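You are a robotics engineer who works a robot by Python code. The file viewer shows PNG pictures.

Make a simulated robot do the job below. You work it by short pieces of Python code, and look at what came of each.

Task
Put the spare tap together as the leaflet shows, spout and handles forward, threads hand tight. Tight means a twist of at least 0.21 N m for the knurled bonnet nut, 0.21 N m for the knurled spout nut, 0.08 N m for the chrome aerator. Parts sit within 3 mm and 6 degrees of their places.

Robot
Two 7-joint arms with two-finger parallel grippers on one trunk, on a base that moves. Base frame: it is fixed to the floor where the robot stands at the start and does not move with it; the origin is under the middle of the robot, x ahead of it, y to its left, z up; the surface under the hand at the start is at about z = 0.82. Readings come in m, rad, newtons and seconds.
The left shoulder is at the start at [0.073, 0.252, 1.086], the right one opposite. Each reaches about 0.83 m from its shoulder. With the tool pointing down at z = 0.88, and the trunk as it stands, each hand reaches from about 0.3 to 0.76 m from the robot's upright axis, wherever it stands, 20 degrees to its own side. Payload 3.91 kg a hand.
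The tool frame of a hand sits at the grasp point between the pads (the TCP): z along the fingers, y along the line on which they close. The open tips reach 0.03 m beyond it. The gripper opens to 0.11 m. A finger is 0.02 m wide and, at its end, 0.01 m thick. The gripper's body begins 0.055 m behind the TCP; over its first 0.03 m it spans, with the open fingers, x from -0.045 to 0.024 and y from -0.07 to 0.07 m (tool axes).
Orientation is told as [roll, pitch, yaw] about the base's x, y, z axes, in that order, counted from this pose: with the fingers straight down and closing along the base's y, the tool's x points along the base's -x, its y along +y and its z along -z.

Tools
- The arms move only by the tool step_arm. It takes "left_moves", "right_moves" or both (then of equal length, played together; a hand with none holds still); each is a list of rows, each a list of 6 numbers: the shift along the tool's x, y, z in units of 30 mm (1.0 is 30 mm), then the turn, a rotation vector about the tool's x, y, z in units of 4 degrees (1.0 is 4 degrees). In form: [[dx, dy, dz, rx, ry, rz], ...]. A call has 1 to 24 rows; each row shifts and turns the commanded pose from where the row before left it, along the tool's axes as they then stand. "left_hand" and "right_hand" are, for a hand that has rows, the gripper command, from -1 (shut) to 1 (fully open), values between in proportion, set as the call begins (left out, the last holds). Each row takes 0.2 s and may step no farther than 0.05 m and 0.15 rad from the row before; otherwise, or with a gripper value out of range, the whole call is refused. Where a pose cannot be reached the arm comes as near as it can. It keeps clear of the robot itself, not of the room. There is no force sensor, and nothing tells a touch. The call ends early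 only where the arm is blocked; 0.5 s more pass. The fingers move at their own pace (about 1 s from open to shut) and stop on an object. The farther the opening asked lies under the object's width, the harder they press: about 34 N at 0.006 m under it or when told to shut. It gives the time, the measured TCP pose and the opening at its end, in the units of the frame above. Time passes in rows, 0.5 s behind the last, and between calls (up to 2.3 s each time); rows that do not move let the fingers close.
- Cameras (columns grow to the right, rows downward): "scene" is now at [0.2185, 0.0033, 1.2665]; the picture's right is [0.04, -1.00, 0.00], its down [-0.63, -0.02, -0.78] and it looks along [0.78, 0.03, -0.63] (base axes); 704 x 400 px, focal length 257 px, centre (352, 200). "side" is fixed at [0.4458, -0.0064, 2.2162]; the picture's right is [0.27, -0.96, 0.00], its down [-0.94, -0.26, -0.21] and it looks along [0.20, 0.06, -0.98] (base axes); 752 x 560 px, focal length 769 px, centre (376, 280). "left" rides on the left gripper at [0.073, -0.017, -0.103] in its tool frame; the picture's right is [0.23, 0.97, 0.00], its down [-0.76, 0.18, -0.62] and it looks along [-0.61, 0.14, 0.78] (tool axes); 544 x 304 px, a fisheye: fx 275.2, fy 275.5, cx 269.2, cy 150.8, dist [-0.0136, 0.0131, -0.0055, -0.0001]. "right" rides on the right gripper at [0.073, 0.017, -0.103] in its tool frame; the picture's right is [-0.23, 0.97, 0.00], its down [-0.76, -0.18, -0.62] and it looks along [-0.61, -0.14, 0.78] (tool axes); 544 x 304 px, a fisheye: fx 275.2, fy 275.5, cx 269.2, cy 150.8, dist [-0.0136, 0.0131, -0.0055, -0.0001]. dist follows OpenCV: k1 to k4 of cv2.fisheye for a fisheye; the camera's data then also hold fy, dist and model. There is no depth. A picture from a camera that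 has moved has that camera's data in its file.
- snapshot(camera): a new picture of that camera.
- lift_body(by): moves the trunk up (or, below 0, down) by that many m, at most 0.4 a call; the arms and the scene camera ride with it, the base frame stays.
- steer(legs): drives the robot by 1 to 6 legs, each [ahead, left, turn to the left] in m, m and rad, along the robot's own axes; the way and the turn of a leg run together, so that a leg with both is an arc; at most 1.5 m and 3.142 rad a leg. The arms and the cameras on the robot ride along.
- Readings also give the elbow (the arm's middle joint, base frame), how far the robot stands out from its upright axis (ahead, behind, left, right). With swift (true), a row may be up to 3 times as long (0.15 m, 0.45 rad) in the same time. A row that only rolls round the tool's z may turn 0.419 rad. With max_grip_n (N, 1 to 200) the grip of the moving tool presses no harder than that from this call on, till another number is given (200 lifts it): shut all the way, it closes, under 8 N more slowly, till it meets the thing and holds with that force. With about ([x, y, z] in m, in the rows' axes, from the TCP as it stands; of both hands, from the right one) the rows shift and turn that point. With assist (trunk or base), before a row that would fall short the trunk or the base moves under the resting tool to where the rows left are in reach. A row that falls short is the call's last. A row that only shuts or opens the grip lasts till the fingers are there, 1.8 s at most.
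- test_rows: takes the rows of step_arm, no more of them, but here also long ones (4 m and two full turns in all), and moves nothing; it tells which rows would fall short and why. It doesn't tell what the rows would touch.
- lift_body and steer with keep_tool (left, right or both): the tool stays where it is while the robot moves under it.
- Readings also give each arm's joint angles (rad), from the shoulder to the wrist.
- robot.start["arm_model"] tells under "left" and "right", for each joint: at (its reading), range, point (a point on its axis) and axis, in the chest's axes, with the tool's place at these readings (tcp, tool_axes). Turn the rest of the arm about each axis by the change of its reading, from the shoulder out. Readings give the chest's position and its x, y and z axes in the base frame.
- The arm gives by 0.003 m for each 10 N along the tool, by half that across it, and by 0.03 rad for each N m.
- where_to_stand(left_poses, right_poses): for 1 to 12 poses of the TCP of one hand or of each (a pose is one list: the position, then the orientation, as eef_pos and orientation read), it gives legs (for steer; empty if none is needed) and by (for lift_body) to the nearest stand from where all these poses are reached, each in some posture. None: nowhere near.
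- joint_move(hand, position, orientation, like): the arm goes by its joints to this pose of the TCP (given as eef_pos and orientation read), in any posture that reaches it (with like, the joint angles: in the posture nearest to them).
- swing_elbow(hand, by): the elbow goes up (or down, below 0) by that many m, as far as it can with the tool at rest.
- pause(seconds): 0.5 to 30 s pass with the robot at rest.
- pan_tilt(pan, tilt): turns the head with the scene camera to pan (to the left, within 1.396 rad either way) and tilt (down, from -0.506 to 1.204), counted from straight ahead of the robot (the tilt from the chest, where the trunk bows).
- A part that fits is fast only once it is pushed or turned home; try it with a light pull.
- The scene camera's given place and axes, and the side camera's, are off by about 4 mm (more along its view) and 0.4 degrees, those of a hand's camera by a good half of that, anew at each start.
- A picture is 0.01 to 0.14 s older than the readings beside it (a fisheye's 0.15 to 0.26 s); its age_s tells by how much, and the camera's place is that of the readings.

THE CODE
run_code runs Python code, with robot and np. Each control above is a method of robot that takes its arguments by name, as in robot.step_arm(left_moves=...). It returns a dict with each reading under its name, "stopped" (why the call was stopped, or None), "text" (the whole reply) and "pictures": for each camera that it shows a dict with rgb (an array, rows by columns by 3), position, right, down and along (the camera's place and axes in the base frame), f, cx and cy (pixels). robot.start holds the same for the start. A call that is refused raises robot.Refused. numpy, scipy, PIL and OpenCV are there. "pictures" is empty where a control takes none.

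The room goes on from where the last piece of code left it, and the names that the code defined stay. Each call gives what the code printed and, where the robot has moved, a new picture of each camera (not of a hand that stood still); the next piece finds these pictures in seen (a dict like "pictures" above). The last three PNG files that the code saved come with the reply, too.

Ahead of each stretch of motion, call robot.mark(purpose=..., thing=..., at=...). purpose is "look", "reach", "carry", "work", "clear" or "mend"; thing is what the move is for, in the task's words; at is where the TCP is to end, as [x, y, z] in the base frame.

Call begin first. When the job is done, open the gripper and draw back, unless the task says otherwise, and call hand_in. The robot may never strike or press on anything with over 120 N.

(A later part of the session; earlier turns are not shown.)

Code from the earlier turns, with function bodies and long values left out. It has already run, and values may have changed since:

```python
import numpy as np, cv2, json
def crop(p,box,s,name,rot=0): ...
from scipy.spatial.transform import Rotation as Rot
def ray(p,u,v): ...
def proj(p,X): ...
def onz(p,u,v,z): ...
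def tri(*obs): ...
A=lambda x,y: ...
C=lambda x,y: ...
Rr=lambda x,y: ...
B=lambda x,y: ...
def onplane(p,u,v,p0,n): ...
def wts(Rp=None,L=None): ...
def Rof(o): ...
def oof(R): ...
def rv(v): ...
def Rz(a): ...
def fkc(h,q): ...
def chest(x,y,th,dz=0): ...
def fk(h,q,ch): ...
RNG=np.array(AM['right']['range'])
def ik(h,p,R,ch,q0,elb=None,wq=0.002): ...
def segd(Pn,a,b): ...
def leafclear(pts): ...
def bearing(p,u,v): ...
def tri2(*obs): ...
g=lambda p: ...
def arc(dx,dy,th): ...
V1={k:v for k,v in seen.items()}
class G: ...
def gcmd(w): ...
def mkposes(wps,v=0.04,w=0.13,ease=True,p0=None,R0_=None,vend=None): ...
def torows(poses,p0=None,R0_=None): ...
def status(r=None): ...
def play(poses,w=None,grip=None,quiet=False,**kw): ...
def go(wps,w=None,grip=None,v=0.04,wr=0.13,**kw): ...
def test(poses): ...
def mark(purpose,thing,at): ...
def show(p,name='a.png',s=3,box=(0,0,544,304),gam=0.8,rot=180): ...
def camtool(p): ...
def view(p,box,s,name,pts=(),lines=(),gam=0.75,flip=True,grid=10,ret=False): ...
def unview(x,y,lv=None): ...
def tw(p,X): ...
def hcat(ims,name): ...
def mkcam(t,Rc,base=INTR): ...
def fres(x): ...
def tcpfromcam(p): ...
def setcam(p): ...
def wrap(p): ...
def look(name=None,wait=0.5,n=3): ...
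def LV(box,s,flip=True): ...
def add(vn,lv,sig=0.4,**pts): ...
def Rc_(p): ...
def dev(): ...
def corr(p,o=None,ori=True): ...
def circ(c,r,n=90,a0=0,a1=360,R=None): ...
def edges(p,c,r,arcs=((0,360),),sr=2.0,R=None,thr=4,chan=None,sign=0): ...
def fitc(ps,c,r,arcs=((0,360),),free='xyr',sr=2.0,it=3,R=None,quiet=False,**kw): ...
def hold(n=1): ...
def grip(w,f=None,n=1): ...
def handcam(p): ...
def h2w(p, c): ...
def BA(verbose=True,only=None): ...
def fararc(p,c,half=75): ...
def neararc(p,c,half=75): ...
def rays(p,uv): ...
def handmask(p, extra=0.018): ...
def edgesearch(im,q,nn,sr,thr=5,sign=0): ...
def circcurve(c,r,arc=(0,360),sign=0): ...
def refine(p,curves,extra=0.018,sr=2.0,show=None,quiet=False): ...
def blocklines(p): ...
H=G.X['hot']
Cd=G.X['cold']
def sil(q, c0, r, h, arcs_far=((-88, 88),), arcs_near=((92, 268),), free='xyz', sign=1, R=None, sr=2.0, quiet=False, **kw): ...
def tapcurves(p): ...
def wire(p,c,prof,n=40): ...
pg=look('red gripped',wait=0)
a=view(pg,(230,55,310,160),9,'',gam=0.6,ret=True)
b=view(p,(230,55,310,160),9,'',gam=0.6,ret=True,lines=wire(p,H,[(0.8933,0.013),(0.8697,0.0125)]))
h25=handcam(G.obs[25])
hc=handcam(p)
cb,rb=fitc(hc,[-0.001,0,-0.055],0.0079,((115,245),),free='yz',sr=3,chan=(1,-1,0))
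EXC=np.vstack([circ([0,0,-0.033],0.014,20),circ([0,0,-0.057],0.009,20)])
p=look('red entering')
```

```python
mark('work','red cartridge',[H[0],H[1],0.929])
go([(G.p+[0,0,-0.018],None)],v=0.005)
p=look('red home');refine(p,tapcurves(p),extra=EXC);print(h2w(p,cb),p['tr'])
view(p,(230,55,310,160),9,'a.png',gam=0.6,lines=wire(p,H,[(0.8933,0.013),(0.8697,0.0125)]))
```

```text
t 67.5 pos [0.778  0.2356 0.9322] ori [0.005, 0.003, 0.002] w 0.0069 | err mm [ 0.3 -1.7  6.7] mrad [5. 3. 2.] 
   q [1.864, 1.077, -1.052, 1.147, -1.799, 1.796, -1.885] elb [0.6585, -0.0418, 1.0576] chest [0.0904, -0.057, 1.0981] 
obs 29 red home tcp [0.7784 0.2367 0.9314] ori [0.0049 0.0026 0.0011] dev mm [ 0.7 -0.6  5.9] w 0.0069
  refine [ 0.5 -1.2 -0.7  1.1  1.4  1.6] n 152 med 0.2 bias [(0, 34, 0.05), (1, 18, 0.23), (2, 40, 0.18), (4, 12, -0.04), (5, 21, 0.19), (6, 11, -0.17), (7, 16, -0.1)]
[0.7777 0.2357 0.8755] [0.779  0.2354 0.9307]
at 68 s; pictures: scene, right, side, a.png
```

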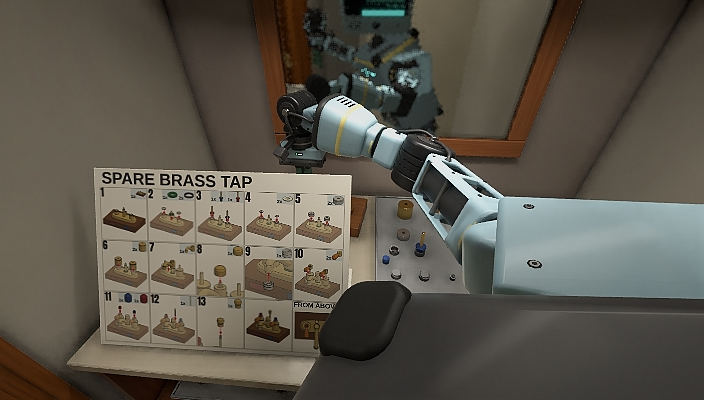

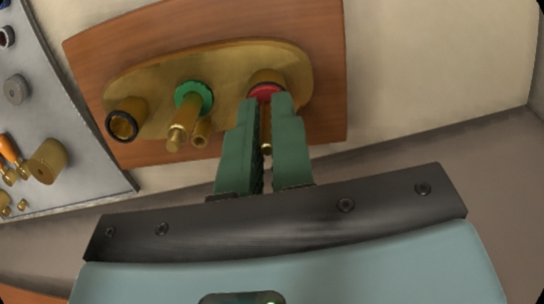

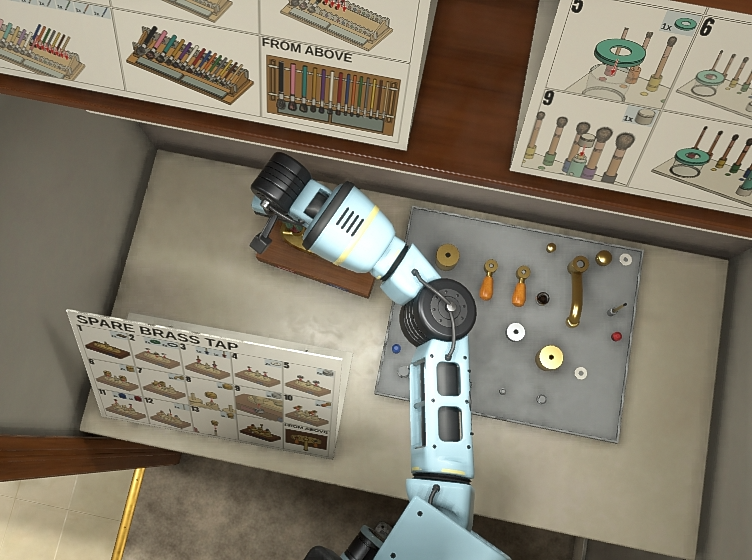

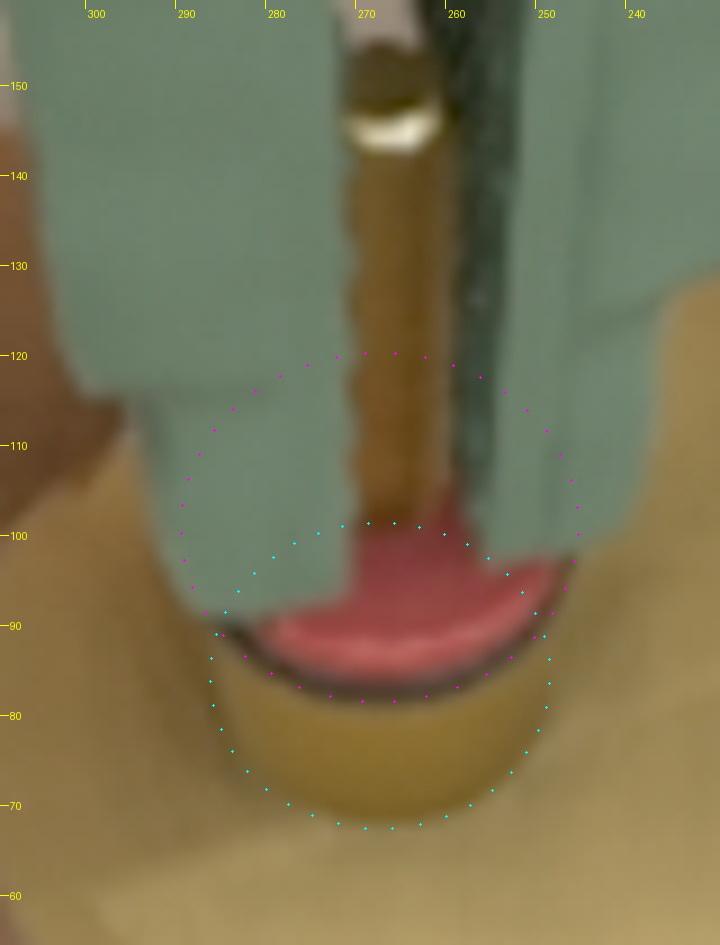

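```python
mark('clear','red cartridge',[H[0],H[1],0.98])
go([(G.p+[0,0,0.005],None)],quiet=True)
mark('reach','blue cartridge',[0.6587,-0.0716,0.883])
ps=hold(1)+mkposes([(G.p+[0,0,0.045],None),([0.765,0.20,0.995],[0,0,0]),([0.68,-0.04,0.965],None),([0.658,-0.0718,0.928],None),([0.658,-0.0718,0.8828],[0,0,0])])
play(ps,w=0.028)
p=look('blue low')
h2=handcam(p)
cfl,_=fitc(h2,[-0.001,0,0.8502-p['t'][2]],0.0125,((-110,-22),(22,110)),free='xy',chan=(-1,0,1),sr=3)
view(p,(190,50,350,190),7,'a.png',gam=0.6,lines=G.E)
```

```text
t 72.0 pos [ 0.6588 -0.0721  0.8827] ori [0.001, 0.003, 0.0] w 0.0279 | err mm [ 0.8 -0.3 -0.1] mrad [ 1.  3. -0.] 
   q [1.852, 2.155, -1.491, 2.26, -1.543, 1.381, -1.792] elb [0.5646, -0.3595, 1.1315] chest [0.0907, -0.0556, 1.0981] 
obs 30 blue low tcp [ 0.6602 -0.0715  0.8816] ori [-0.      0.003   0.0023] dev mm [ 2.2  0.3 -1.2] w 0.0279
  circle [-0.0016 -0.     -0.0314] dia 25.00 n 39 med 0.24
at 72 s; pictures: scene, right, side, a.png
```

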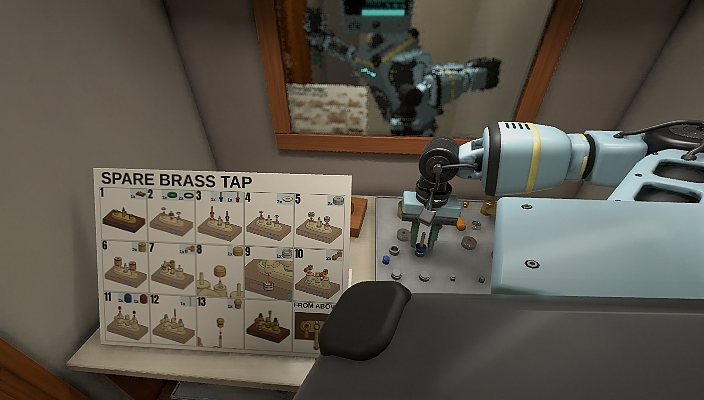

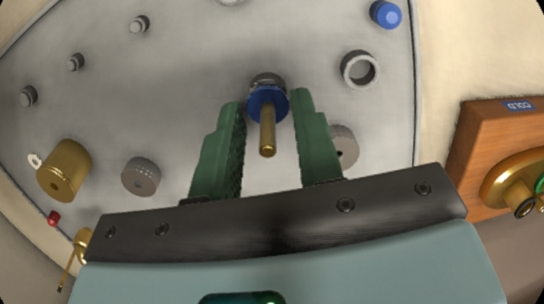

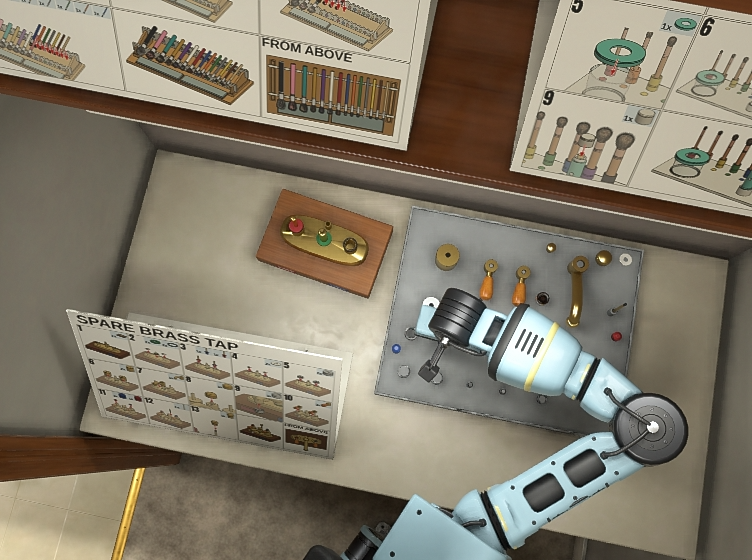

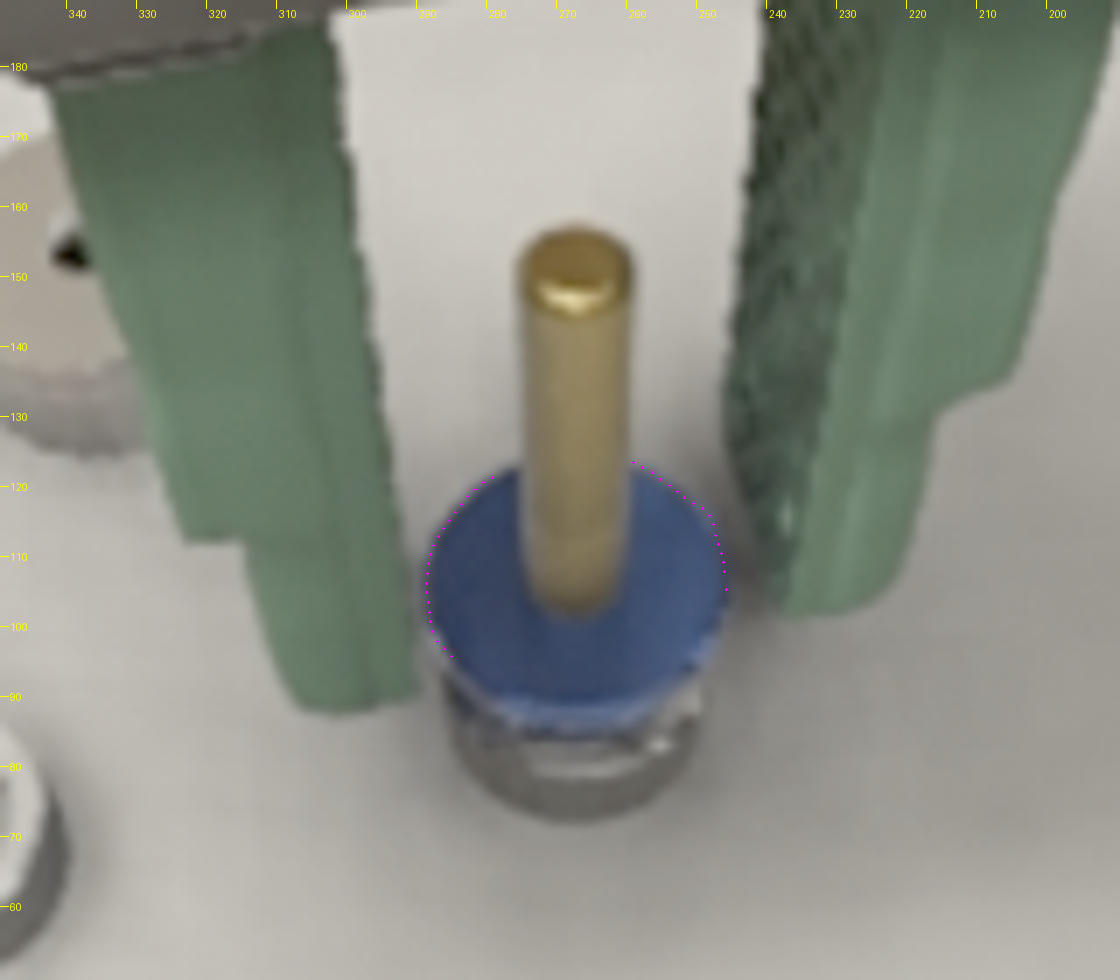

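```python
grip(0,20)
G.tap['hotring']=False
mark('carry','blue cartridge',[Cd[0],Cd[1],0.929])
go([(G.p+[0,0,0.016],None),([0.66,-0.069,0.93],[0,0,0]),([0.70,0.01,0.975],None),([0.76,0.118,0.985],None),([Cd[0]+0.0006,Cd[1]+0.0012,0.972],None),([Cd[0]+0.0006,Cd[1]+0.0012,0.951],[0,0,0])])
p=look('blue over cold');refine(p,tapcurves(p),extra=EXC)
hc=handcam(p)
cb,rb=fitc(hc,[-0.0012,0,-0.0538],0.0079,((115,245),),free='xy',sr=3,chan=(-1,0,1))
print('body bottom',h2w(p,cb),Cd)
sil(p,[Cd[0],Cd[1],0.8933],0.013,0.0025,(),((100,260),),free='xy')
a=view(p,(230,55,310,160),8,'',gam=0.6,ret=True,lines=wire(p,Cd,[(0.8933,0.013),(0.8697,0.0125)]))
b=view(p,(370,35,460,140),9,'',gam=0.6,ret=True,lines=wire(p,H,[(0.8976,0.0125),(0.8933,0.013),(0.938,0.0037)]));hcat([b,a],'a.png')
```

```text
t 73.5 pos [ 0.659  -0.0722  0.8832] ori [0.001, 0.003, 0.0] w 0.0067 | err mm [ 1.  -0.4  0.4] mrad [ 1.  3. -0.] 
   q [1.852, 2.155, -1.489, 2.26, -1.543, 1.382, -1.792] elb [0.5646, -0.3595, 1.1315] chest [0.0908, -0.0556, 1.0981] 
t 76.0 pos [0.7716 0.1338 0.9521] ori [-0.001, 0.001, -0.002] w 0.0066 | err mm [ 0.4 -0.8  1.1] mrad [-1.  1. -2.] 
   q [1.754, 1.407, -0.998, 1.506, -1.642, 1.794, -1.822] elb [0.6677, -0.1517, 1.0766] chest [0.0908, -0.0571, 1.0992] 
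obs 31 blue over cold tcp [0.7728 0.133  0.9515] ori [ 0.0012 -0.0003  0.001 ] dev mm [ 1.6 -1.6  0.5] w 0.0066
  refine [-0.1  1.  -1.2 -0.1  1.5  1.2] n 133 med 0.16 bias [(0, 29, 0.06), (1, 22, 0.2), (2, 35, 0.07), (3, 12, -0.04), (4, 2, 0.62), (5, 13, -0.11), (6, 20, -0.24)]
  circle [-0.0013  0.0001 -0.0538] dia 15.80 n 32 med 0.08
body bottom [0.7713 0.1341 0.8965] [0.7706 0.1334 0.8927]
  sil [0.7707 0.1339 0.8933] dia 26.00 h 2.50 n 38 med 0.09
at 77 s; pictures: scene, right, side, a.png
```

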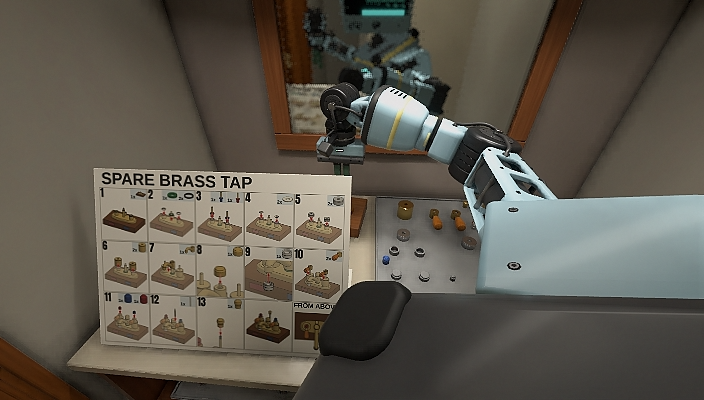

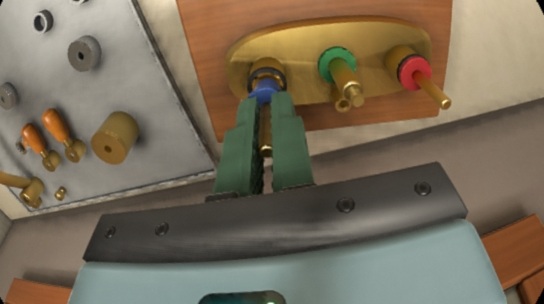

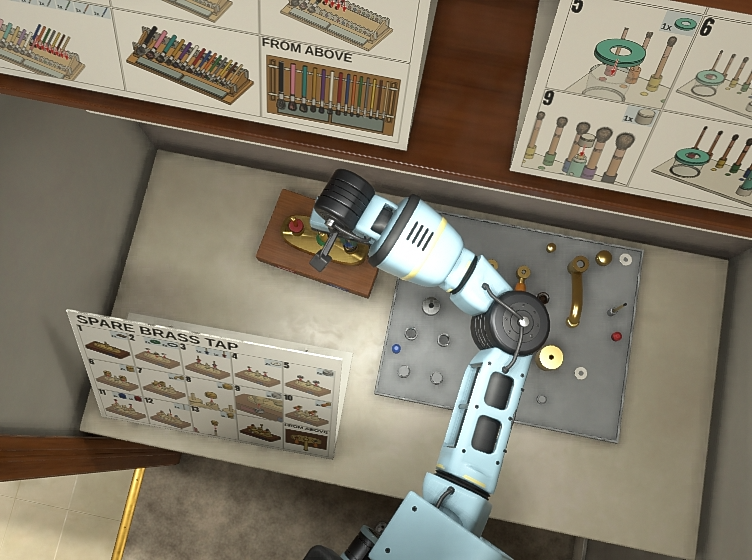

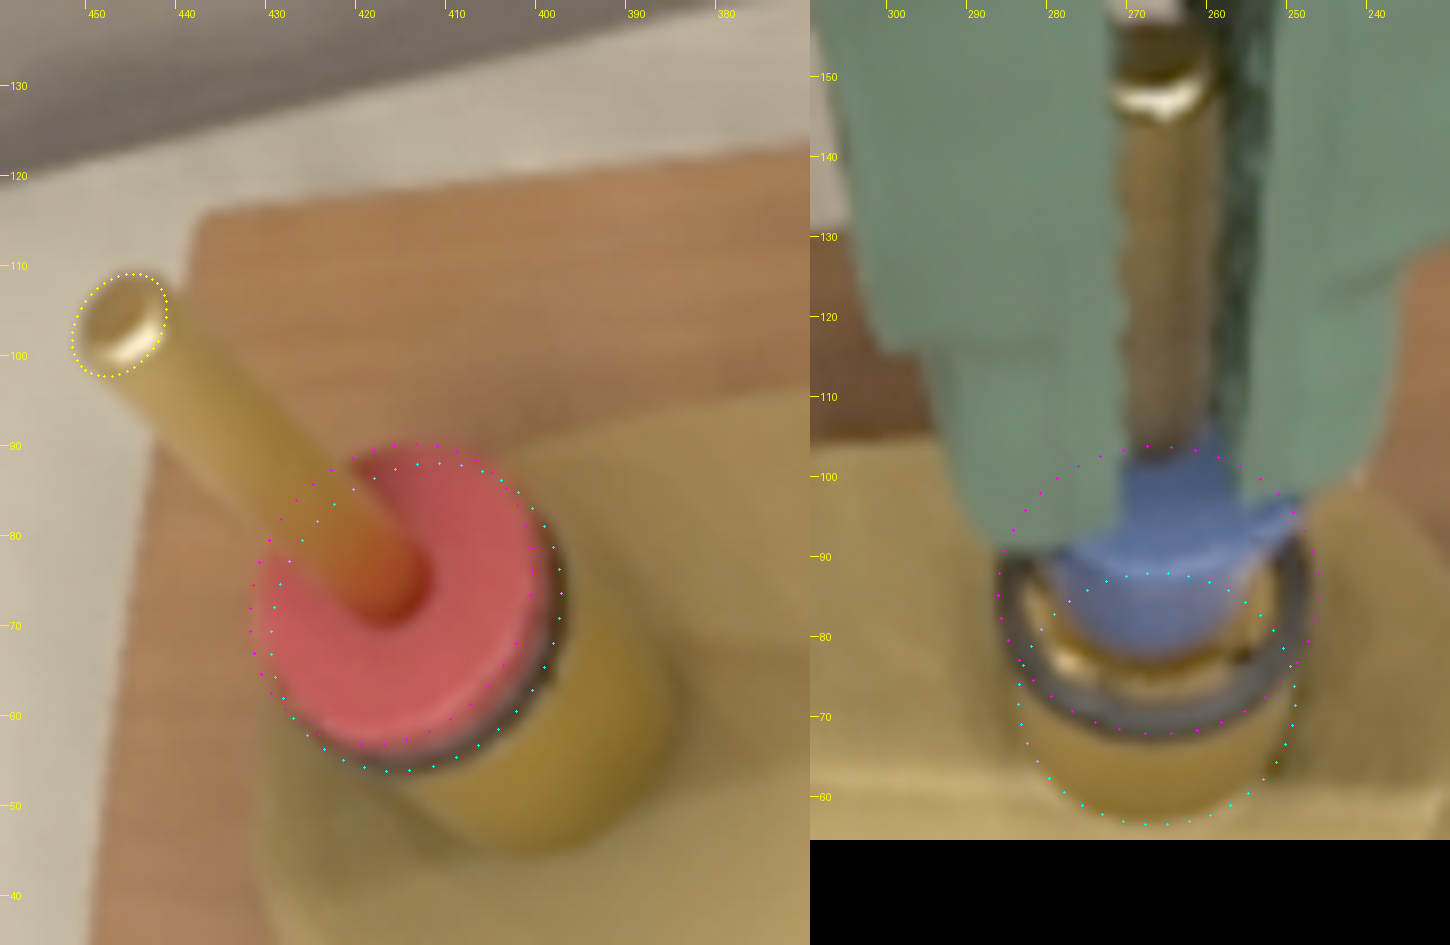

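```python
go([(G.p+[-0.0007,-0.0004,-0.002],None),(G.p+[-0.0007,-0.0004,-0.009],None)],v=0.003)
p=look('blue entering');refine(p,tapcurves(p),extra=EXC);b_=h2w(p,cb);print(b_,p['tr'])
if b_[2]<0.8895:
    mark('work','blue cartridge',[Cd[0],Cd[1],0.929])
    go([(G.p+[0,0,0.8755-b_[2]-0.0045],None)],v=0.005)
    p=look('blue home');refine(p,tapcurves(p),extra=EXC);print(h2w(p,cb),p['tr'])
view(p,(230,55,310,160),9,'a.png',gam=0.6,lines=wire(p,Cd,[(0.8933,0.013),(0.8697,0.0125)]))
```

```text
t 77.7 pos [0.7712 0.1339 0.9433] ori [-0.001, 0.001, -0.002] w 0.0066 | err mm [ 0.7 -0.3  1.3] mrad [-1.  1. -2.] 
   q [1.733, 1.414, -1.005, 1.517, -1.639, 1.765, -1.819] elb [0.6666, -0.1484, 1.0745] chest [0.0909, -0.0571, 1.0992] 
obs 32 blue entering tcp [0.7707 0.1335 0.942 ] ori [-0.0006  0.0006  0.0013] dev mm [ 0.2 -0.7 -0. ] w 0.0066
  refine [ 0.9  0.5 -0.8 -0.3  0.7  0.8] n 133 med 0.17 bias [(0, 29, 0.03), (1, 22, 0.17), (2, 36, 0.03), (3, 13, -0.17), (5, 13, -0.18), (6, 20, -0.19)]
[0.7702 0.134  0.8873] [0.7716 0.134  0.9411]
t 79.4 pos [0.7708 0.1326 0.931 ] ori [0.004, 0.0, 0.0] w 0.0066 | err mm [ 0.3 -1.6  5.3] mrad [4. 0. 0.] 
   q [1.705, 1.419, -1.016, 1.52, -1.637, 1.724, -1.819] elb [0.6671, -0.1558, 1.0756] chest [0.0904, -0.0574, 1.0993] 
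obs 33 blue home tcp [0.7718 0.1336 0.9287] ori [ 0.004   0.0002 -0.0004] dev mm [ 1.3 -0.6  3.1] w 0.0066
  refine [-0.   0.4 -0.4 -0.8  1.2  1.6] n 131 med 0.19 bias [(0, 31, 0.03), (1, 22, 0.12), (2, 35, -0.01), (3, 11, -0.36), (5, 13, -0.09), (6, 19, -0.19)]
[0.7704 0.1342 0.8745] [0.7718 0.1339 0.9283]
at 80 s; pictures: scene, right, side, a.png
```

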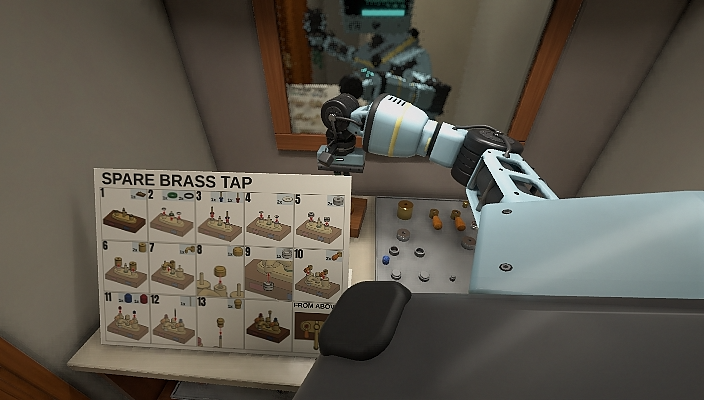

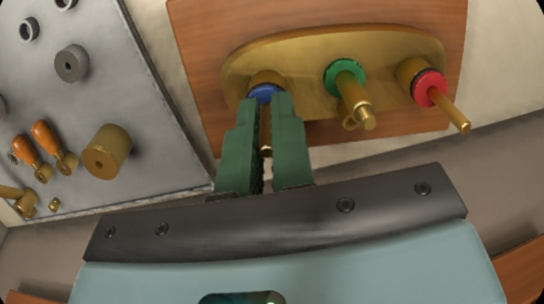

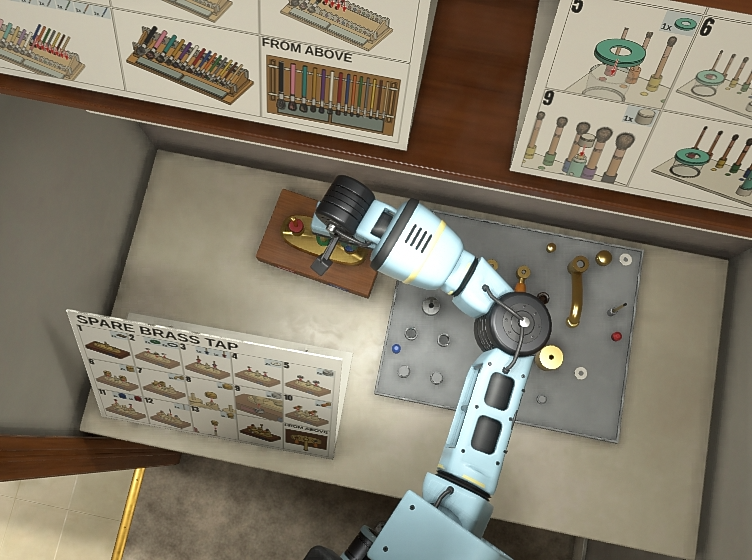

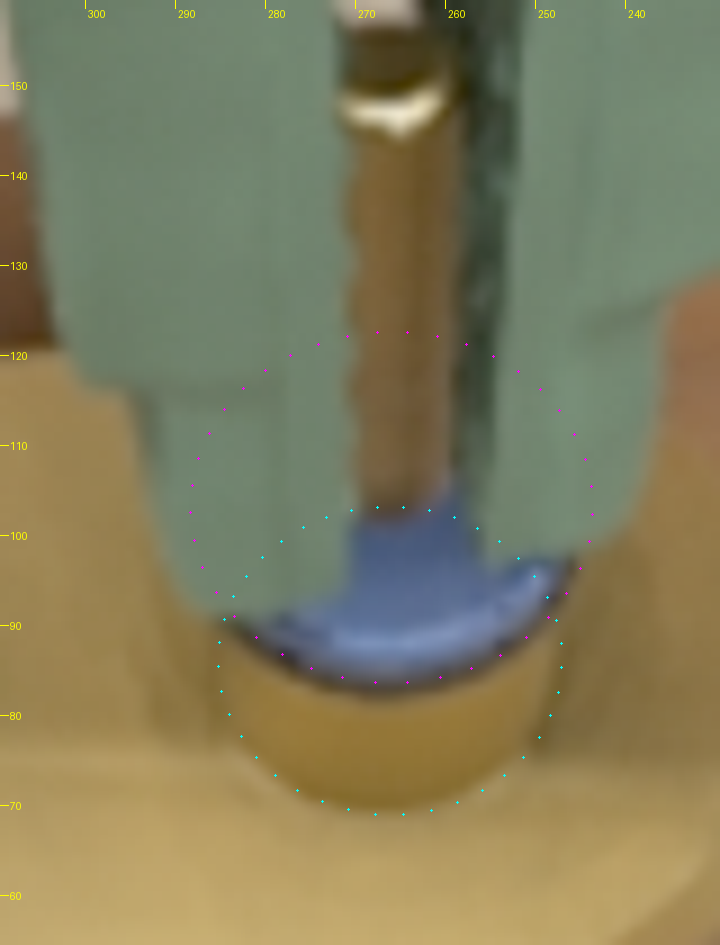

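```python
G.X['cold']=np.array([0.7706,0.1337,0.8927]);Cd=G.X['cold'];G.tap['coldring']=False
mark('clear','blue cartridge',[Cd[0],Cd[1],0.98])
go([(G.p+[0,0,0.003],None)],quiet=True)
W1=G.X['wash1']
mark('reach','white washer',[W1[0],W1[1],0.857])
ps=hold(1)+mkposes([(G.p+[0,0,0.045],None),([0.76,0.10,0.99],[0,0,0]),([0.69,-0.2,0.97],[0,0,-0.2]),([W1[0],W1[1]+0.003,0.925],[0,0,-0.3]),([W1[0],W1[1],0.875],[0,0,-0.3])])
play(ps,w=0.033)
p=look('pre wash1')
c,r_=fitc(p,W1,0.012,((0,360),),sr=4,sign=-1)
view(p,(190,50,380,190),7,'a.png',gam=0.9,lines=G.E)
```

```text
t: 84.0
left_eef_pos: [0.0668, 0.3233, 1.123]
left_orientation: [0.0, -0.002, 1.245]
left_width: 0.1101
left_joint angles: [2.513, 0.628, -1.332, 1.913, 2.063, -1.887, 1.405]
left_elbow: [-0.2212, 0.3415, 1.2036]
right_eef_pos: [0.6775, -0.2654, 0.9607]
right_orientation: [0.0, 0.003, -0.238]
right_width: 0.0328
right_joint angles: [2.375, 2.562, -1.346, 2.079, -1.59, 2.005, -2.173]
right_elbow: [0.4517, -0.4262, 1.0236]
right hand out of reach, approached as far as the arm can: row 13 (row 13: joint 2, 6 at its end (1 is at the shoulder); short by 0.007 m and 0.0 rad)
right joints allow a turn about the tool's z of: [5.061, -0.698]
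trunk travel left (down, up): [-0.35, 0.164]
robot x, y, heading: [0.0785, -0.1116, 1.24]
stands out: [0.452, 0.306, 0.493, 0.672]
chest position: [0.0914, -0.0558, 1.0961]
chest axes: [[0.2756, 0.8138, -0.5117], [-0.9472, 0.3208, 0.0], [0.1641, 0.4847, 0.8592]]
head pan, tilt: [-1.1, 0.6]
t 84.0 pos [ 0.6775 -0.2654  0.9607] ori [0.0, 0.003, -0.238] w 0.0328 | err mm [10.7 59.7 85.7] mrad [ 1.  3. 62.] 
   q [2.375, 2.562, -1.346, 2.079, -1.59, 2.005, -2.173] elb [0.4517, -0.4262, 1.0236] chest [0.0914, -0.0558, 1.0961] 
Traceback (most recent call last):
  File "code61", line 8, in <module>
    play(ps,w=0.033)
    ~~~~^^^^^^^^^^^^
  File "code13", line 44, in play
    print(r['text']);status();G.p=np.array(r['right_eef_pos']);G.R=Rof(r['right_orientation']);raise RuntimeError('stopped')
                                                                                               ^^^^^^^^^^^^^^^^^^^^^^^^^^^^^
RuntimeError: stopped
at 84 s; pictures: scene, right, side
```

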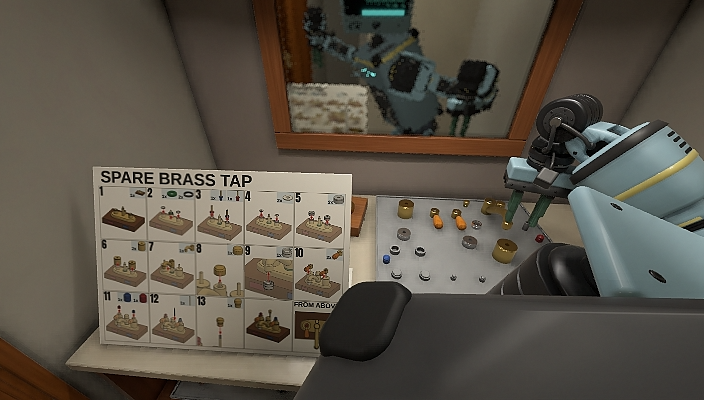

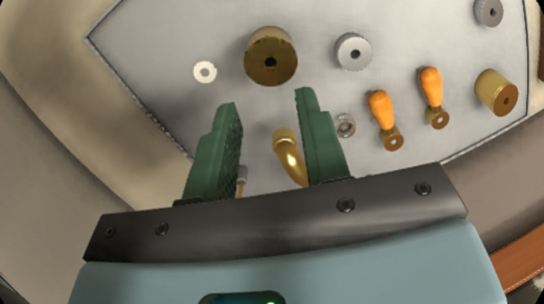

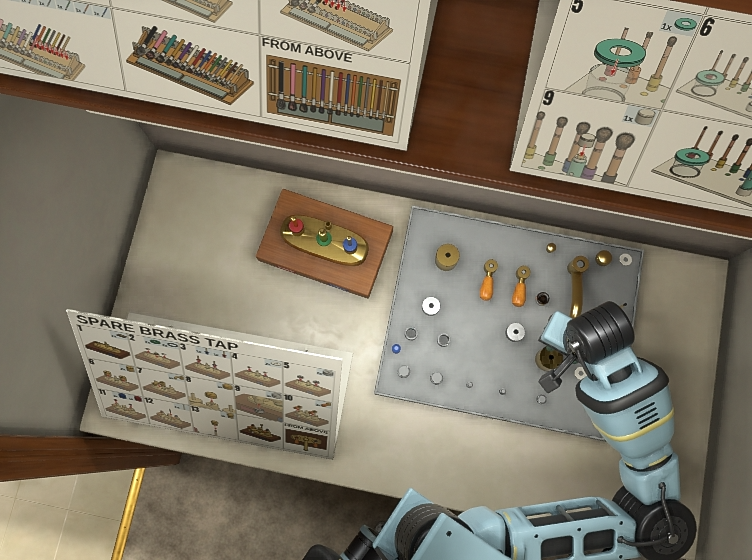

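```python
def chn(): return (np.array(G.r['chest position']),np.array(G.r['chest axes']).T)
def jac(q,ch):
    p,R,pts,ax=fk('right',q,ch);return np.vstack([np.cross(ax,p-pts).T,ax.T]),p,R,pts
def solve(q,p,R,ch,n=30):
    q=q.copy()
    for i in range(n):
        J,pp,RR,pts=jac(q,ch);e=np.concatenate([p-pp,Rot.from_matrix(R@RR.T).as_rotvec()])
        if np.linalg.norm(e)<1e-6: break
        d=J.T@np.linalg.solve(J@J.T+1e-6*np.eye(6),e);q+=d*min(1,0.3/np.linalg.norm(d))
    return q,np.linalg.norm(e),pts
def selfmotion(q,p,R,n=14,step=0.25):
    ch=chn();q,e,_=solve(np.array(q,float),p,R,ch);out=[]
    for sg in (-1,1):
        qq=q.copy();prev=None;L=[]
        for i in range(n):
            nv=np.linalg.svd(jac(qq,ch)[0])[2][-1]
            if prev is None: nv*=sg*np.sign(nv[0])
            elif nv@prev<0: nv=-nv
            prev=nv;qq,e,pts=solve(qq+nv*step,p,R,ch);L.append((qq.copy(),pts[3].copy(),np.minimum(qq-RNG[:,0],RNG[:,1]-qq).min()))
        out=L[::-1] if sg<0 else out+L
    return out
q=np.array(G.r['right_joint angles'])
for nm,pp,oo in [('now',G.p,oof(G.R)),('wash1',[W1[0],W1[1],0.857],[0,0,-0.3]),('wash2',[0.885,-0.36,0.856],[0,-0.35,-0.0])]:
    print(nm)
    for qq,el,m in selfmotion(q,np.array(pp),Rof(oo),step=0.35)[::2]: print('  ',qq.round(2),el.round(3),round(m,2))
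```

```text
now
   [-0.22  2.62 -1.78  2.08  1.03  1.05 -4.19] [ 0.576 -0.009  1.29 ] -1.19
   [ 0.17  2.68 -1.73  2.08  0.64  0.78 -3.88] [ 0.533 -0.083  1.353] -0.87
   [ 0.47  2.72 -1.67  2.08  0.18  0.66 -3.47] [ 0.497 -0.157  1.376] -0.47
   [ 0.74  2.73 -1.62  2.08 -0.29  0.67 -3.04] [ 0.468 -0.228  1.373] -0.17
   [ 1.05  2.74 -1.55  2.08 -0.74  0.83 -2.65] [ 0.44  -0.307  1.343] -0.17
   [ 1.44  2.71 -1.46  2.08 -1.1   1.14 -2.37] [ 0.42  -0.388  1.267] -0.15
   [ 1.9   2.65 -1.39  2.08 -1.37  1.56 -2.22] [ 0.421 -0.437  1.149] -0.09
   [ 2.61  2.52 -1.35  2.08 -1.71  2.22 -2.2 ] [ 0.47  -0.403  0.969] -0.21
   [ 3.05  2.44 -1.38  2.08 -2.04  2.58 -2.37] [ 0.514 -0.331  0.898] -0.58
   [ 3.36  2.4  -1.42  2.08 -2.49  2.78 -2.73] [ 0.544 -0.271  0.873] -0.77
   [ 3.55  2.38 -1.46  2.08 -2.99  2.84 -3.17] [ 0.563 -0.23   0.867] -0.83
   [ 3.73  2.37 -1.49  2.08 -3.49  2.82 -3.62] [ 0.578 -0.193  0.868] -0.82
   [ 3.97  2.36 -1.54  2.08 -3.98  2.72 -4.04] [ 0.597 -0.145  0.879] -1.12
   [ 4.35  2.37 -1.63  2.08 -4.38  2.47 -4.33] [ 0.62  -0.072  0.917] -1.51
wash1
   [ 0.16  2.34 -1.78  2.02  0.99  0.64 -4.22] [ 0.605 -0.136  1.283] -1.22
   [ 0.49  2.4  -1.84  2.02  0.54  0.46 -3.87] [ 0.571 -0.197  1.311] -0.87
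   [ 0.71  2.44 -1.87  2.02  0.05  0.41 -3.44] [ 0.543 -0.243  1.317] -0.44
   [ 0.92  2.49 -1.88  2.02 -0.45  0.44 -3.  ] [ 0.515 -0.287  1.313] 0.0
   [ 1.19  2.56 -1.87  2.02 -0.92  0.6  -2.62] [ 0.477 -0.344  1.29 ] 0.0
   [ 1.57  2.66 -1.82  2.02 -1.3   0.94 -2.38] [ 0.428 -0.411  1.223] -0.09
   [ 2.02  2.74 -1.72  2.02 -1.57  1.37 -2.32] [ 0.391 -0.449  1.108] -0.17
   [ 2.68  2.77 -1.52  2.02 -1.97  2.02 -2.45] [ 0.396 -0.406  0.924] -0.2
   [ 3.07  2.73 -1.41  2.02 -2.34  2.35 -2.71] [ 0.432 -0.333  0.847] -0.34
   [ 3.37  2.68 -1.34  2.02 -2.8   2.51 -3.1 ] [ 0.471 -0.264  0.816] -0.5
   [ 3.63  2.62 -1.3   2.02 -3.29  2.53 -3.52] [ 0.509 -0.203  0.812] -0.66
   [ 3.91  2.55 -1.27  2.02 -3.76  2.43 -3.93] [ 0.55  -0.139  0.83 ] -0.94
   [ 4.28  2.46 -1.27  2.02 -4.16  2.18 -4.24] [ 0.597 -0.073  0.884] -1.32
   [ 4.76  2.36 -1.33  2.02 -4.45  1.82 -4.41] [ 0.637 -0.026  0.978] -1.79
wash2
   [-0.1   2.04 -1.65  1.32  1.3   0.83 -4.37] [ 0.652 -0.151  1.188] -1.37
   [ 0.37  2.08 -1.76  1.32  0.88  0.62 -4.2 ] [ 0.63  -0.202  1.22 ] -1.2
   [ 0.72  2.12 -1.82  1.32  0.38  0.5  -3.91] [ 0.608 -0.249  1.23 ] -0.9
   [ 1.01  2.16 -1.85  1.32 -0.14  0.48 -3.55] [ 0.588 -0.29   1.225] -0.54
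   [ 1.29  2.21 -1.85  1.32 -0.67  0.55 -3.2 ] [ 0.565 -0.331  1.207] -0.2
   [ 1.65  2.26 -1.82  1.32 -1.16  0.75 -2.96] [ 0.54  -0.373  1.163] 0.05
   [ 2.08  2.33 -1.74  1.32 -1.59  1.05 -2.88] [ 0.518 -0.4    1.087] 0.12
   [ 2.75  2.36 -1.56  1.32 -2.18  1.53 -3.04] [ 0.521 -0.366  0.956] -0.04
   [ 3.18  2.35 -1.45  1.32 -2.61  1.76 -3.28] [ 0.547 -0.302  0.902] -0.28
   [ 3.6   2.3  -1.36  1.32 -3.06  1.85 -3.58] [ 0.582 -0.228  0.888] -0.63
   [ 4.02  2.23 -1.3   1.32 -3.5   1.81 -3.89] [ 0.619 -0.16   0.913] -1.05
   [ 4.49  2.15 -1.3   1.32 -3.91  1.65 -4.15] [ 0.649 -0.111  0.97 ] -1.52
   [ 5.    2.09 -1.36  1.32 -4.27  1.41 -4.32] [ 0.666 -0.093  1.045] -2.03
   [ 5.54  2.05 -1.48  1.32 -4.59  1.14 -4.4 ] [ 0.668 -0.105  1.119] -2.57
at 84 s; pictures: none, as the robot has not moved
```

```python
def feas(p,R,ch,q0):
    q,e,_=solve(np.array(q0,float),np.array(p),R,ch,60)
    if e>1e-4: return None
    out=[]
    for sg in (-1,1):
        qq=q.copy();prev=None;L=[]
        for i in range(34):
            nv=np.linalg.svd(jac(qq,ch)[0])[2][-1]
            if prev is None: nv*=sg
            elif nv@prev<0: nv=-nv
            prev=nv;qq,e,pts=solve(qq+nv*0.12,np.array(p),R,ch,6);L.append((qq.copy(),pts[3].copy(),np.minimum(qq-RNG[:,0],RNG[:,1]-qq).min()))
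        out=L[::-1] if sg<0 else out+L
    ok=[o for o in out if o[2]>0.03]
    if not ok: return 'none'
    z=[o[1][2] for o in ok];return '%.2f-%.2f(%d,m%.2f)'%(min(z),max(z),len(ok),max(o[2] for o in ok))
TG={'wash1':([.667,-.325,.857],[0,0,-.3]),'wash1up':([.667,-.325,.95],[0,0,-.3]),'cov2':([.674,-.26,.88],[0,0,-.2]),'cov2up':([.674,-.26,.96],[0,0,-.2]),'redcap':([.746,-.37,.86],[0,0,-.3]),'redcapup':([.746,-.37,.95],[0,0,-.3]),'rod':([.79,-.354,.98],[0,0,-.3]),'wash2':([.885,-.36,.856],[0,-.35,0]),'nut2':([.706,-.193,.86],[0,0,0]),'bluecap':([.62,.007,.86],[0,0,0]),'hot':([.778,.236,.92],[0,0,0]),'hotup':([.778,.236,1.03],[0,0,0]),'rodup':([.797,.182,1.02],[0,0,0])}
sts=[(0.0785,-0.1116,1.245),(0.0785,-0.065,1.05),(0.0785,-0.025,0.87),(0.0785,0.0,0.75)]
for st in sts: print(st,fk('right',q,chest(*st))[2][1])
for k,(pp,oo) in TG.items():
    q0=[1.6,2.2,-1.5,1.9,-1.4,1.2,-2.2] if pp[1]<0.1 else [1.8,1.1,-1,1.2,-1.8,1.8,-1.9]
    print('%-9s'%k,['%-22s'%feas(pp,Rof(oo),chest(*st),q0) for st in sts])
crop(np.clip((G.r and seen['side']['rgb']/255.)**0.6*255,0,255).astype(np.uint8),(100,400,752,560),2.4,'a.png')
print(seen.keys())
```

```text
(0.0785, -0.1116, 1.245) [ 0.3404 -0.1239  1.0863]
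(0.0785, -0.065, 1.05) [ 0.3331 -0.1278  1.0863]
(0.0785, -0.025, 0.87) [ 0.3177 -0.1324  1.0863]
(0.0785, 0.0, 0.75) [ 0.3032 -0.1353  1.0863]
wash1     ['1.31-1.31(3,m0.05)    ', '1.09-1.31(18,m0.13)   ', '0.94-1.31(28,m0.28)   ', '0.94-1.30(30,m0.43)   ']
wash1up   ['none                  ', '1.04-1.08(3,m0.06)    ', '1.03-1.33(18,m0.26)   ', '1.02-1.34(23,m0.40)   ']
cov2      ['none                  ', '0.97-1.34(26,m0.15)   ', '0.97-1.33(29,m0.38)   ', '0.97-1.33(32,m0.49)   ']
cov2up    ['none                  ', '1.04-1.24(10,m0.17)   ', '1.04-1.33(18,m0.36)   ', '1.03-1.34(23,m0.48)   ']
redcap    ['1.19-1.27(9,m0.14)    ', '0.95-1.27(23,m0.26)   ', '0.95-1.26(26,m0.44)   ', '0.99-1.25(27,m0.48)   ']
redcapup  ['1.03-1.03(1,m0.03)    ', '1.03-1.30(18,m0.22)   ', '1.03-1.30(21,m0.41)   ', '1.03-1.29(24,m0.46)   ']
rod       ['1.07-1.30(17,m0.15)   ', '1.07-1.30(18,m0.33)   ', '1.06-1.29(21,m0.42)   ', '1.06-1.29(26,m0.42)   ']
wash2     ['0.99-1.18(13,m0.15)   ', '0.99-1.17(14,m0.14)   ', '1.00-1.16(18,m0.12)   ', '1.04-1.14(22,m0.09)   ']
nut2      ['0.95-1.32(27,m0.18)   ', '0.95-1.32(30,m0.38)   ', '0.97-1.31(33,m0.50)   ', '1.01-1.31(35,m0.56)   ']
bluecap   ['0.98-1.33(33,m0.19)   ', '1.04-1.32(37,m0.22)   ', '0.95-1.11(29,m0.28)   ', '0.95-1.15(25,m0.33)   ']
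hot       ['1.01-1.17(21,m0.52)   ', '1.01-1.18(20,m0.53)   ', '1.01-1.18(21,m0.55)   ', '1.01-1.18(22,m0.56)   ']
hotup     ['1.11-1.21(15,m0.30)   ', '1.11-1.23(16,m0.36)   ', '1.11-1.23(17,m0.41)   ', '1.11-1.22(17,m0.41)   ']
rodup     ['1.10-1.19(15,m0.27)   ', '1.10-1.23(16,m0.34)   ', '1.10-1.23(17,m0.39)   ', '1.11-1.23(17,m0.42)   ']
dict_keys(['scene', 'right', 'left', 'side'])
at 84 s; pictures: a.png
```

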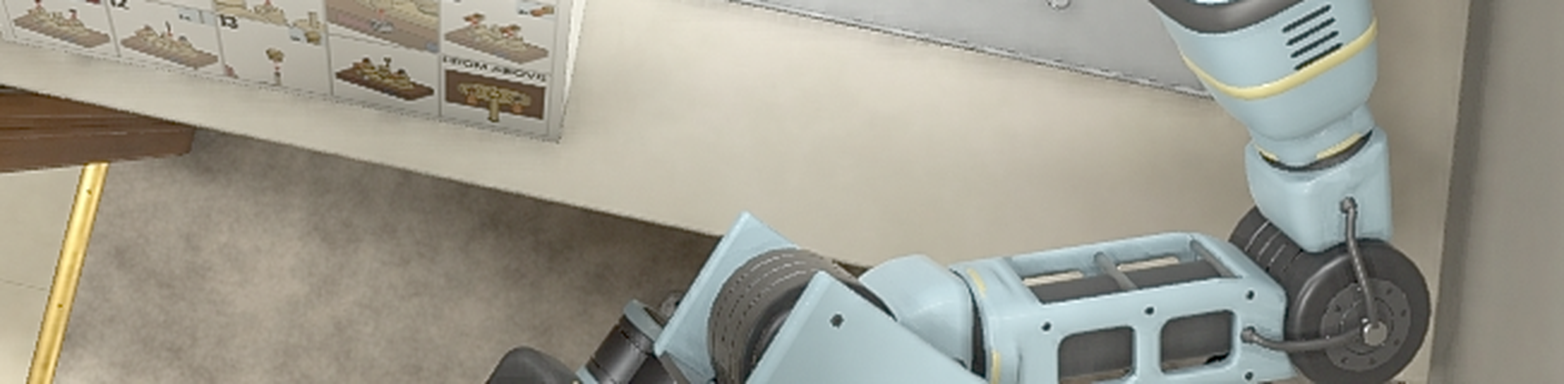

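```python
print('far jamb',onz(V1['left'],403,35,0.0),'near',onz(V1['left'],236,48,0.0))
th=1.24;d=Rz(-th)@np.array([0.0015,0.0836,0])
mark('mend','stand for the right side of the tray',G.p)
r=robot.steer(legs=[arc(d[0],d[1],-0.33)],keep_tool='right');G.r=r
print(r['text'])
p=look('after restand')
G.p=p['t'].copy();G.R=p['Rn'].copy();p['cp']=G.p.copy();p['cR']=G.R.copy()
ps=mkposes([([W1[0],W1[1]+0.003,0.925],[0,0,-0.3]),([W1[0],W1[1],0.857],[0,0,-0.3])]);test(ps)
view(p,(140,0,544,190),4,'a.png',pts=[tuple(proj(p,G.X[k])) for k in G.X],gam=0.8)
```

```text
far jamb [-0.5543  0.5773  0.    ] near [0.2475 0.6075 0.    ]
t: 87.4
left_eef_pos: [0.208, 0.3847, 1.1248]
left_orientation: [0.0, 0.0, 0.915]
left_width: 0.1101
left_joint angles: [2.51, 0.63, -1.335, 1.916, 2.061, -1.883, 1.405]
left_elbow: [-0.0564, 0.4975, 1.207]
right_eef_pos: [0.6779, -0.2652, 0.962]
right_orientation: [-0.001, 0.005, -0.242]
right_width: 0.0328
right_joint angles: [2.368, 2.211, -1.463, 2.019, -1.574, 1.929, -2.187]
right_elbow: [0.4413, -0.4312, 1.0463]
trunk travel left (down, up): [-0.352, 0.163]
robot x, y, heading: [0.0773, -0.0256, 0.912]
stands out: [0.452, 0.306, 0.493, 0.671]
chest position: [0.1096, 0.0185, 1.0972]
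chest axes: [[0.525, 0.6817, -0.5095], [-0.7923, 0.6101, -0.0001], [0.3108, 0.4037, 0.8605]]
head pan, tilt: [-1.1, 0.6]
obs 34 after restand tcp [ 0.6769 -0.2643  0.9601] ori [-0.0022  0.0037 -0.2421] dev mm [-0.6  1.1 -0.6] w 0.0328
every row is in reach
at 88 s; pictures: scene, left, side, a.png
```

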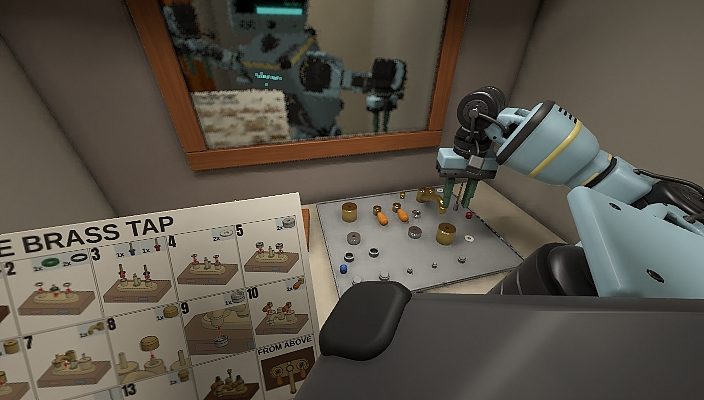

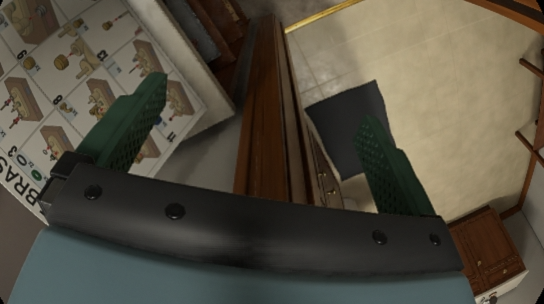

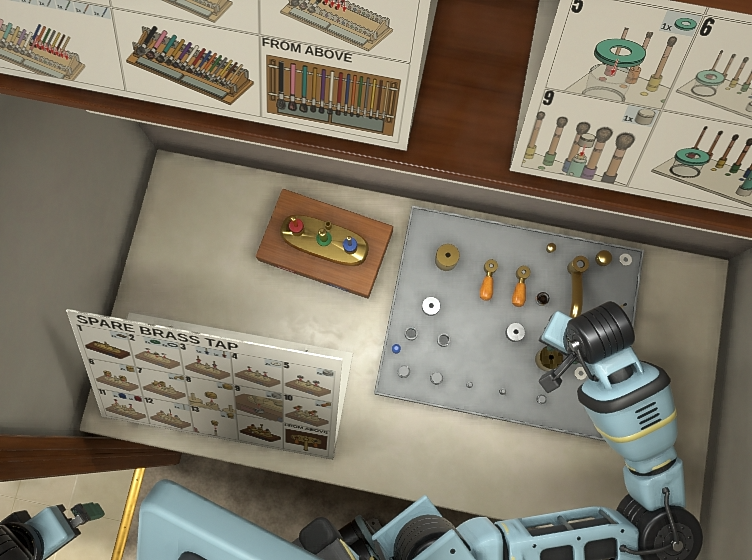

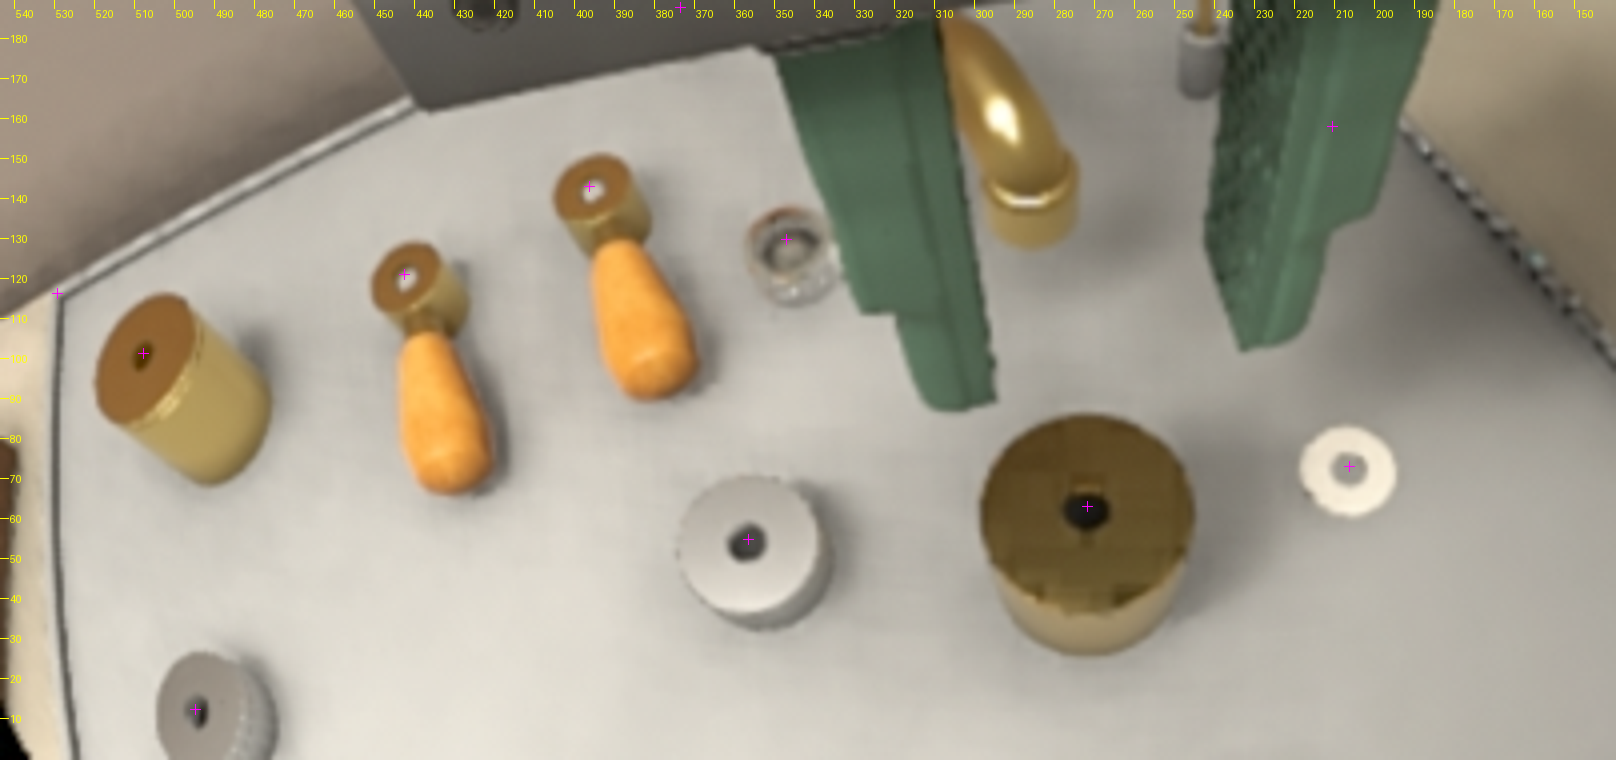

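```python
V2=dict(seen);o34=p;G.views['o34']=o34
add('o34',LV((140,0,544,190),4),0.35,cov1=(143,357),h1=(407,278),h2=(593,189),nut2=(747,541),cov2=(1086,511),wash1=(1348,469),nut1=(197,712))
def gt(wps,w=None,pre=0,**kw):
    ps=hold(pre)+mkposes(wps,kw.pop('v',0.04),kw.pop('wr',0.13))
    step=max(1,int(np.ceil(len(ps)/24)));t=robot.test_rows(right_moves=torows(ps[::-1][::step][::-1]))['text']
    if 'every row' not in t: print(t);raise RuntimeError('not in reach')
    return play(ps,w=w,**kw)
c,r_=fitc(o34,[W1[0],W1[1],0.8275],0.012,sr=3,sign=-1)
mark('reach','white washer',[W1[0],W1[1],0.856])
gt([([W1[0],W1[1]+0.003,0.92],[0,0,-0.3]),([W1[0],W1[1],0.885],None),([W1[0],W1[1],0.861],[0,0,-0.3])])
p=look('pre wash1')
c,r_=fitc(p,[W1[0],W1[1],0.8275],0.012,((0,360),),sr=4,sign=-1)
fitc([o34,p],c,r_,((0,360),),'xyzr',sign=-1)
view(p,(200,70,340,150),11,'a.png',gam=1.3)
```

```text
circle [ 0.6658 -0.3239  0.8275] dia 22.52 n 90 med 0.10
t 89.3 pos [ 0.6654 -0.3259  0.8615] ori [-0.003, -0.001, -0.301] w 0.0328 | err mm [-1.4 -0.8  0.5] mrad [-3. -0. -1.] 
   q [2.187, 2.382, -1.686, 1.972, -1.649, 1.538, -2.334] elb [0.3823, -0.4473, 1.0637] chest [0.1094, 0.0184, 1.0951] 
obs 35 pre wash1 tcp [ 0.6655 -0.326   0.8607] ori [-0.0029 -0.0014 -0.3002] dev mm [-1.4 -0.9 -0.3] w 0.0328
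  circle [ 0.6653 -0.3245  0.8275] dia 22.49 n 90 med 0.26
  circle [ 0.6665 -0.3251  0.8251] dia 22.86 n 180 med 0.20
at 90 s; pictures: scene, right, side, a.png
```

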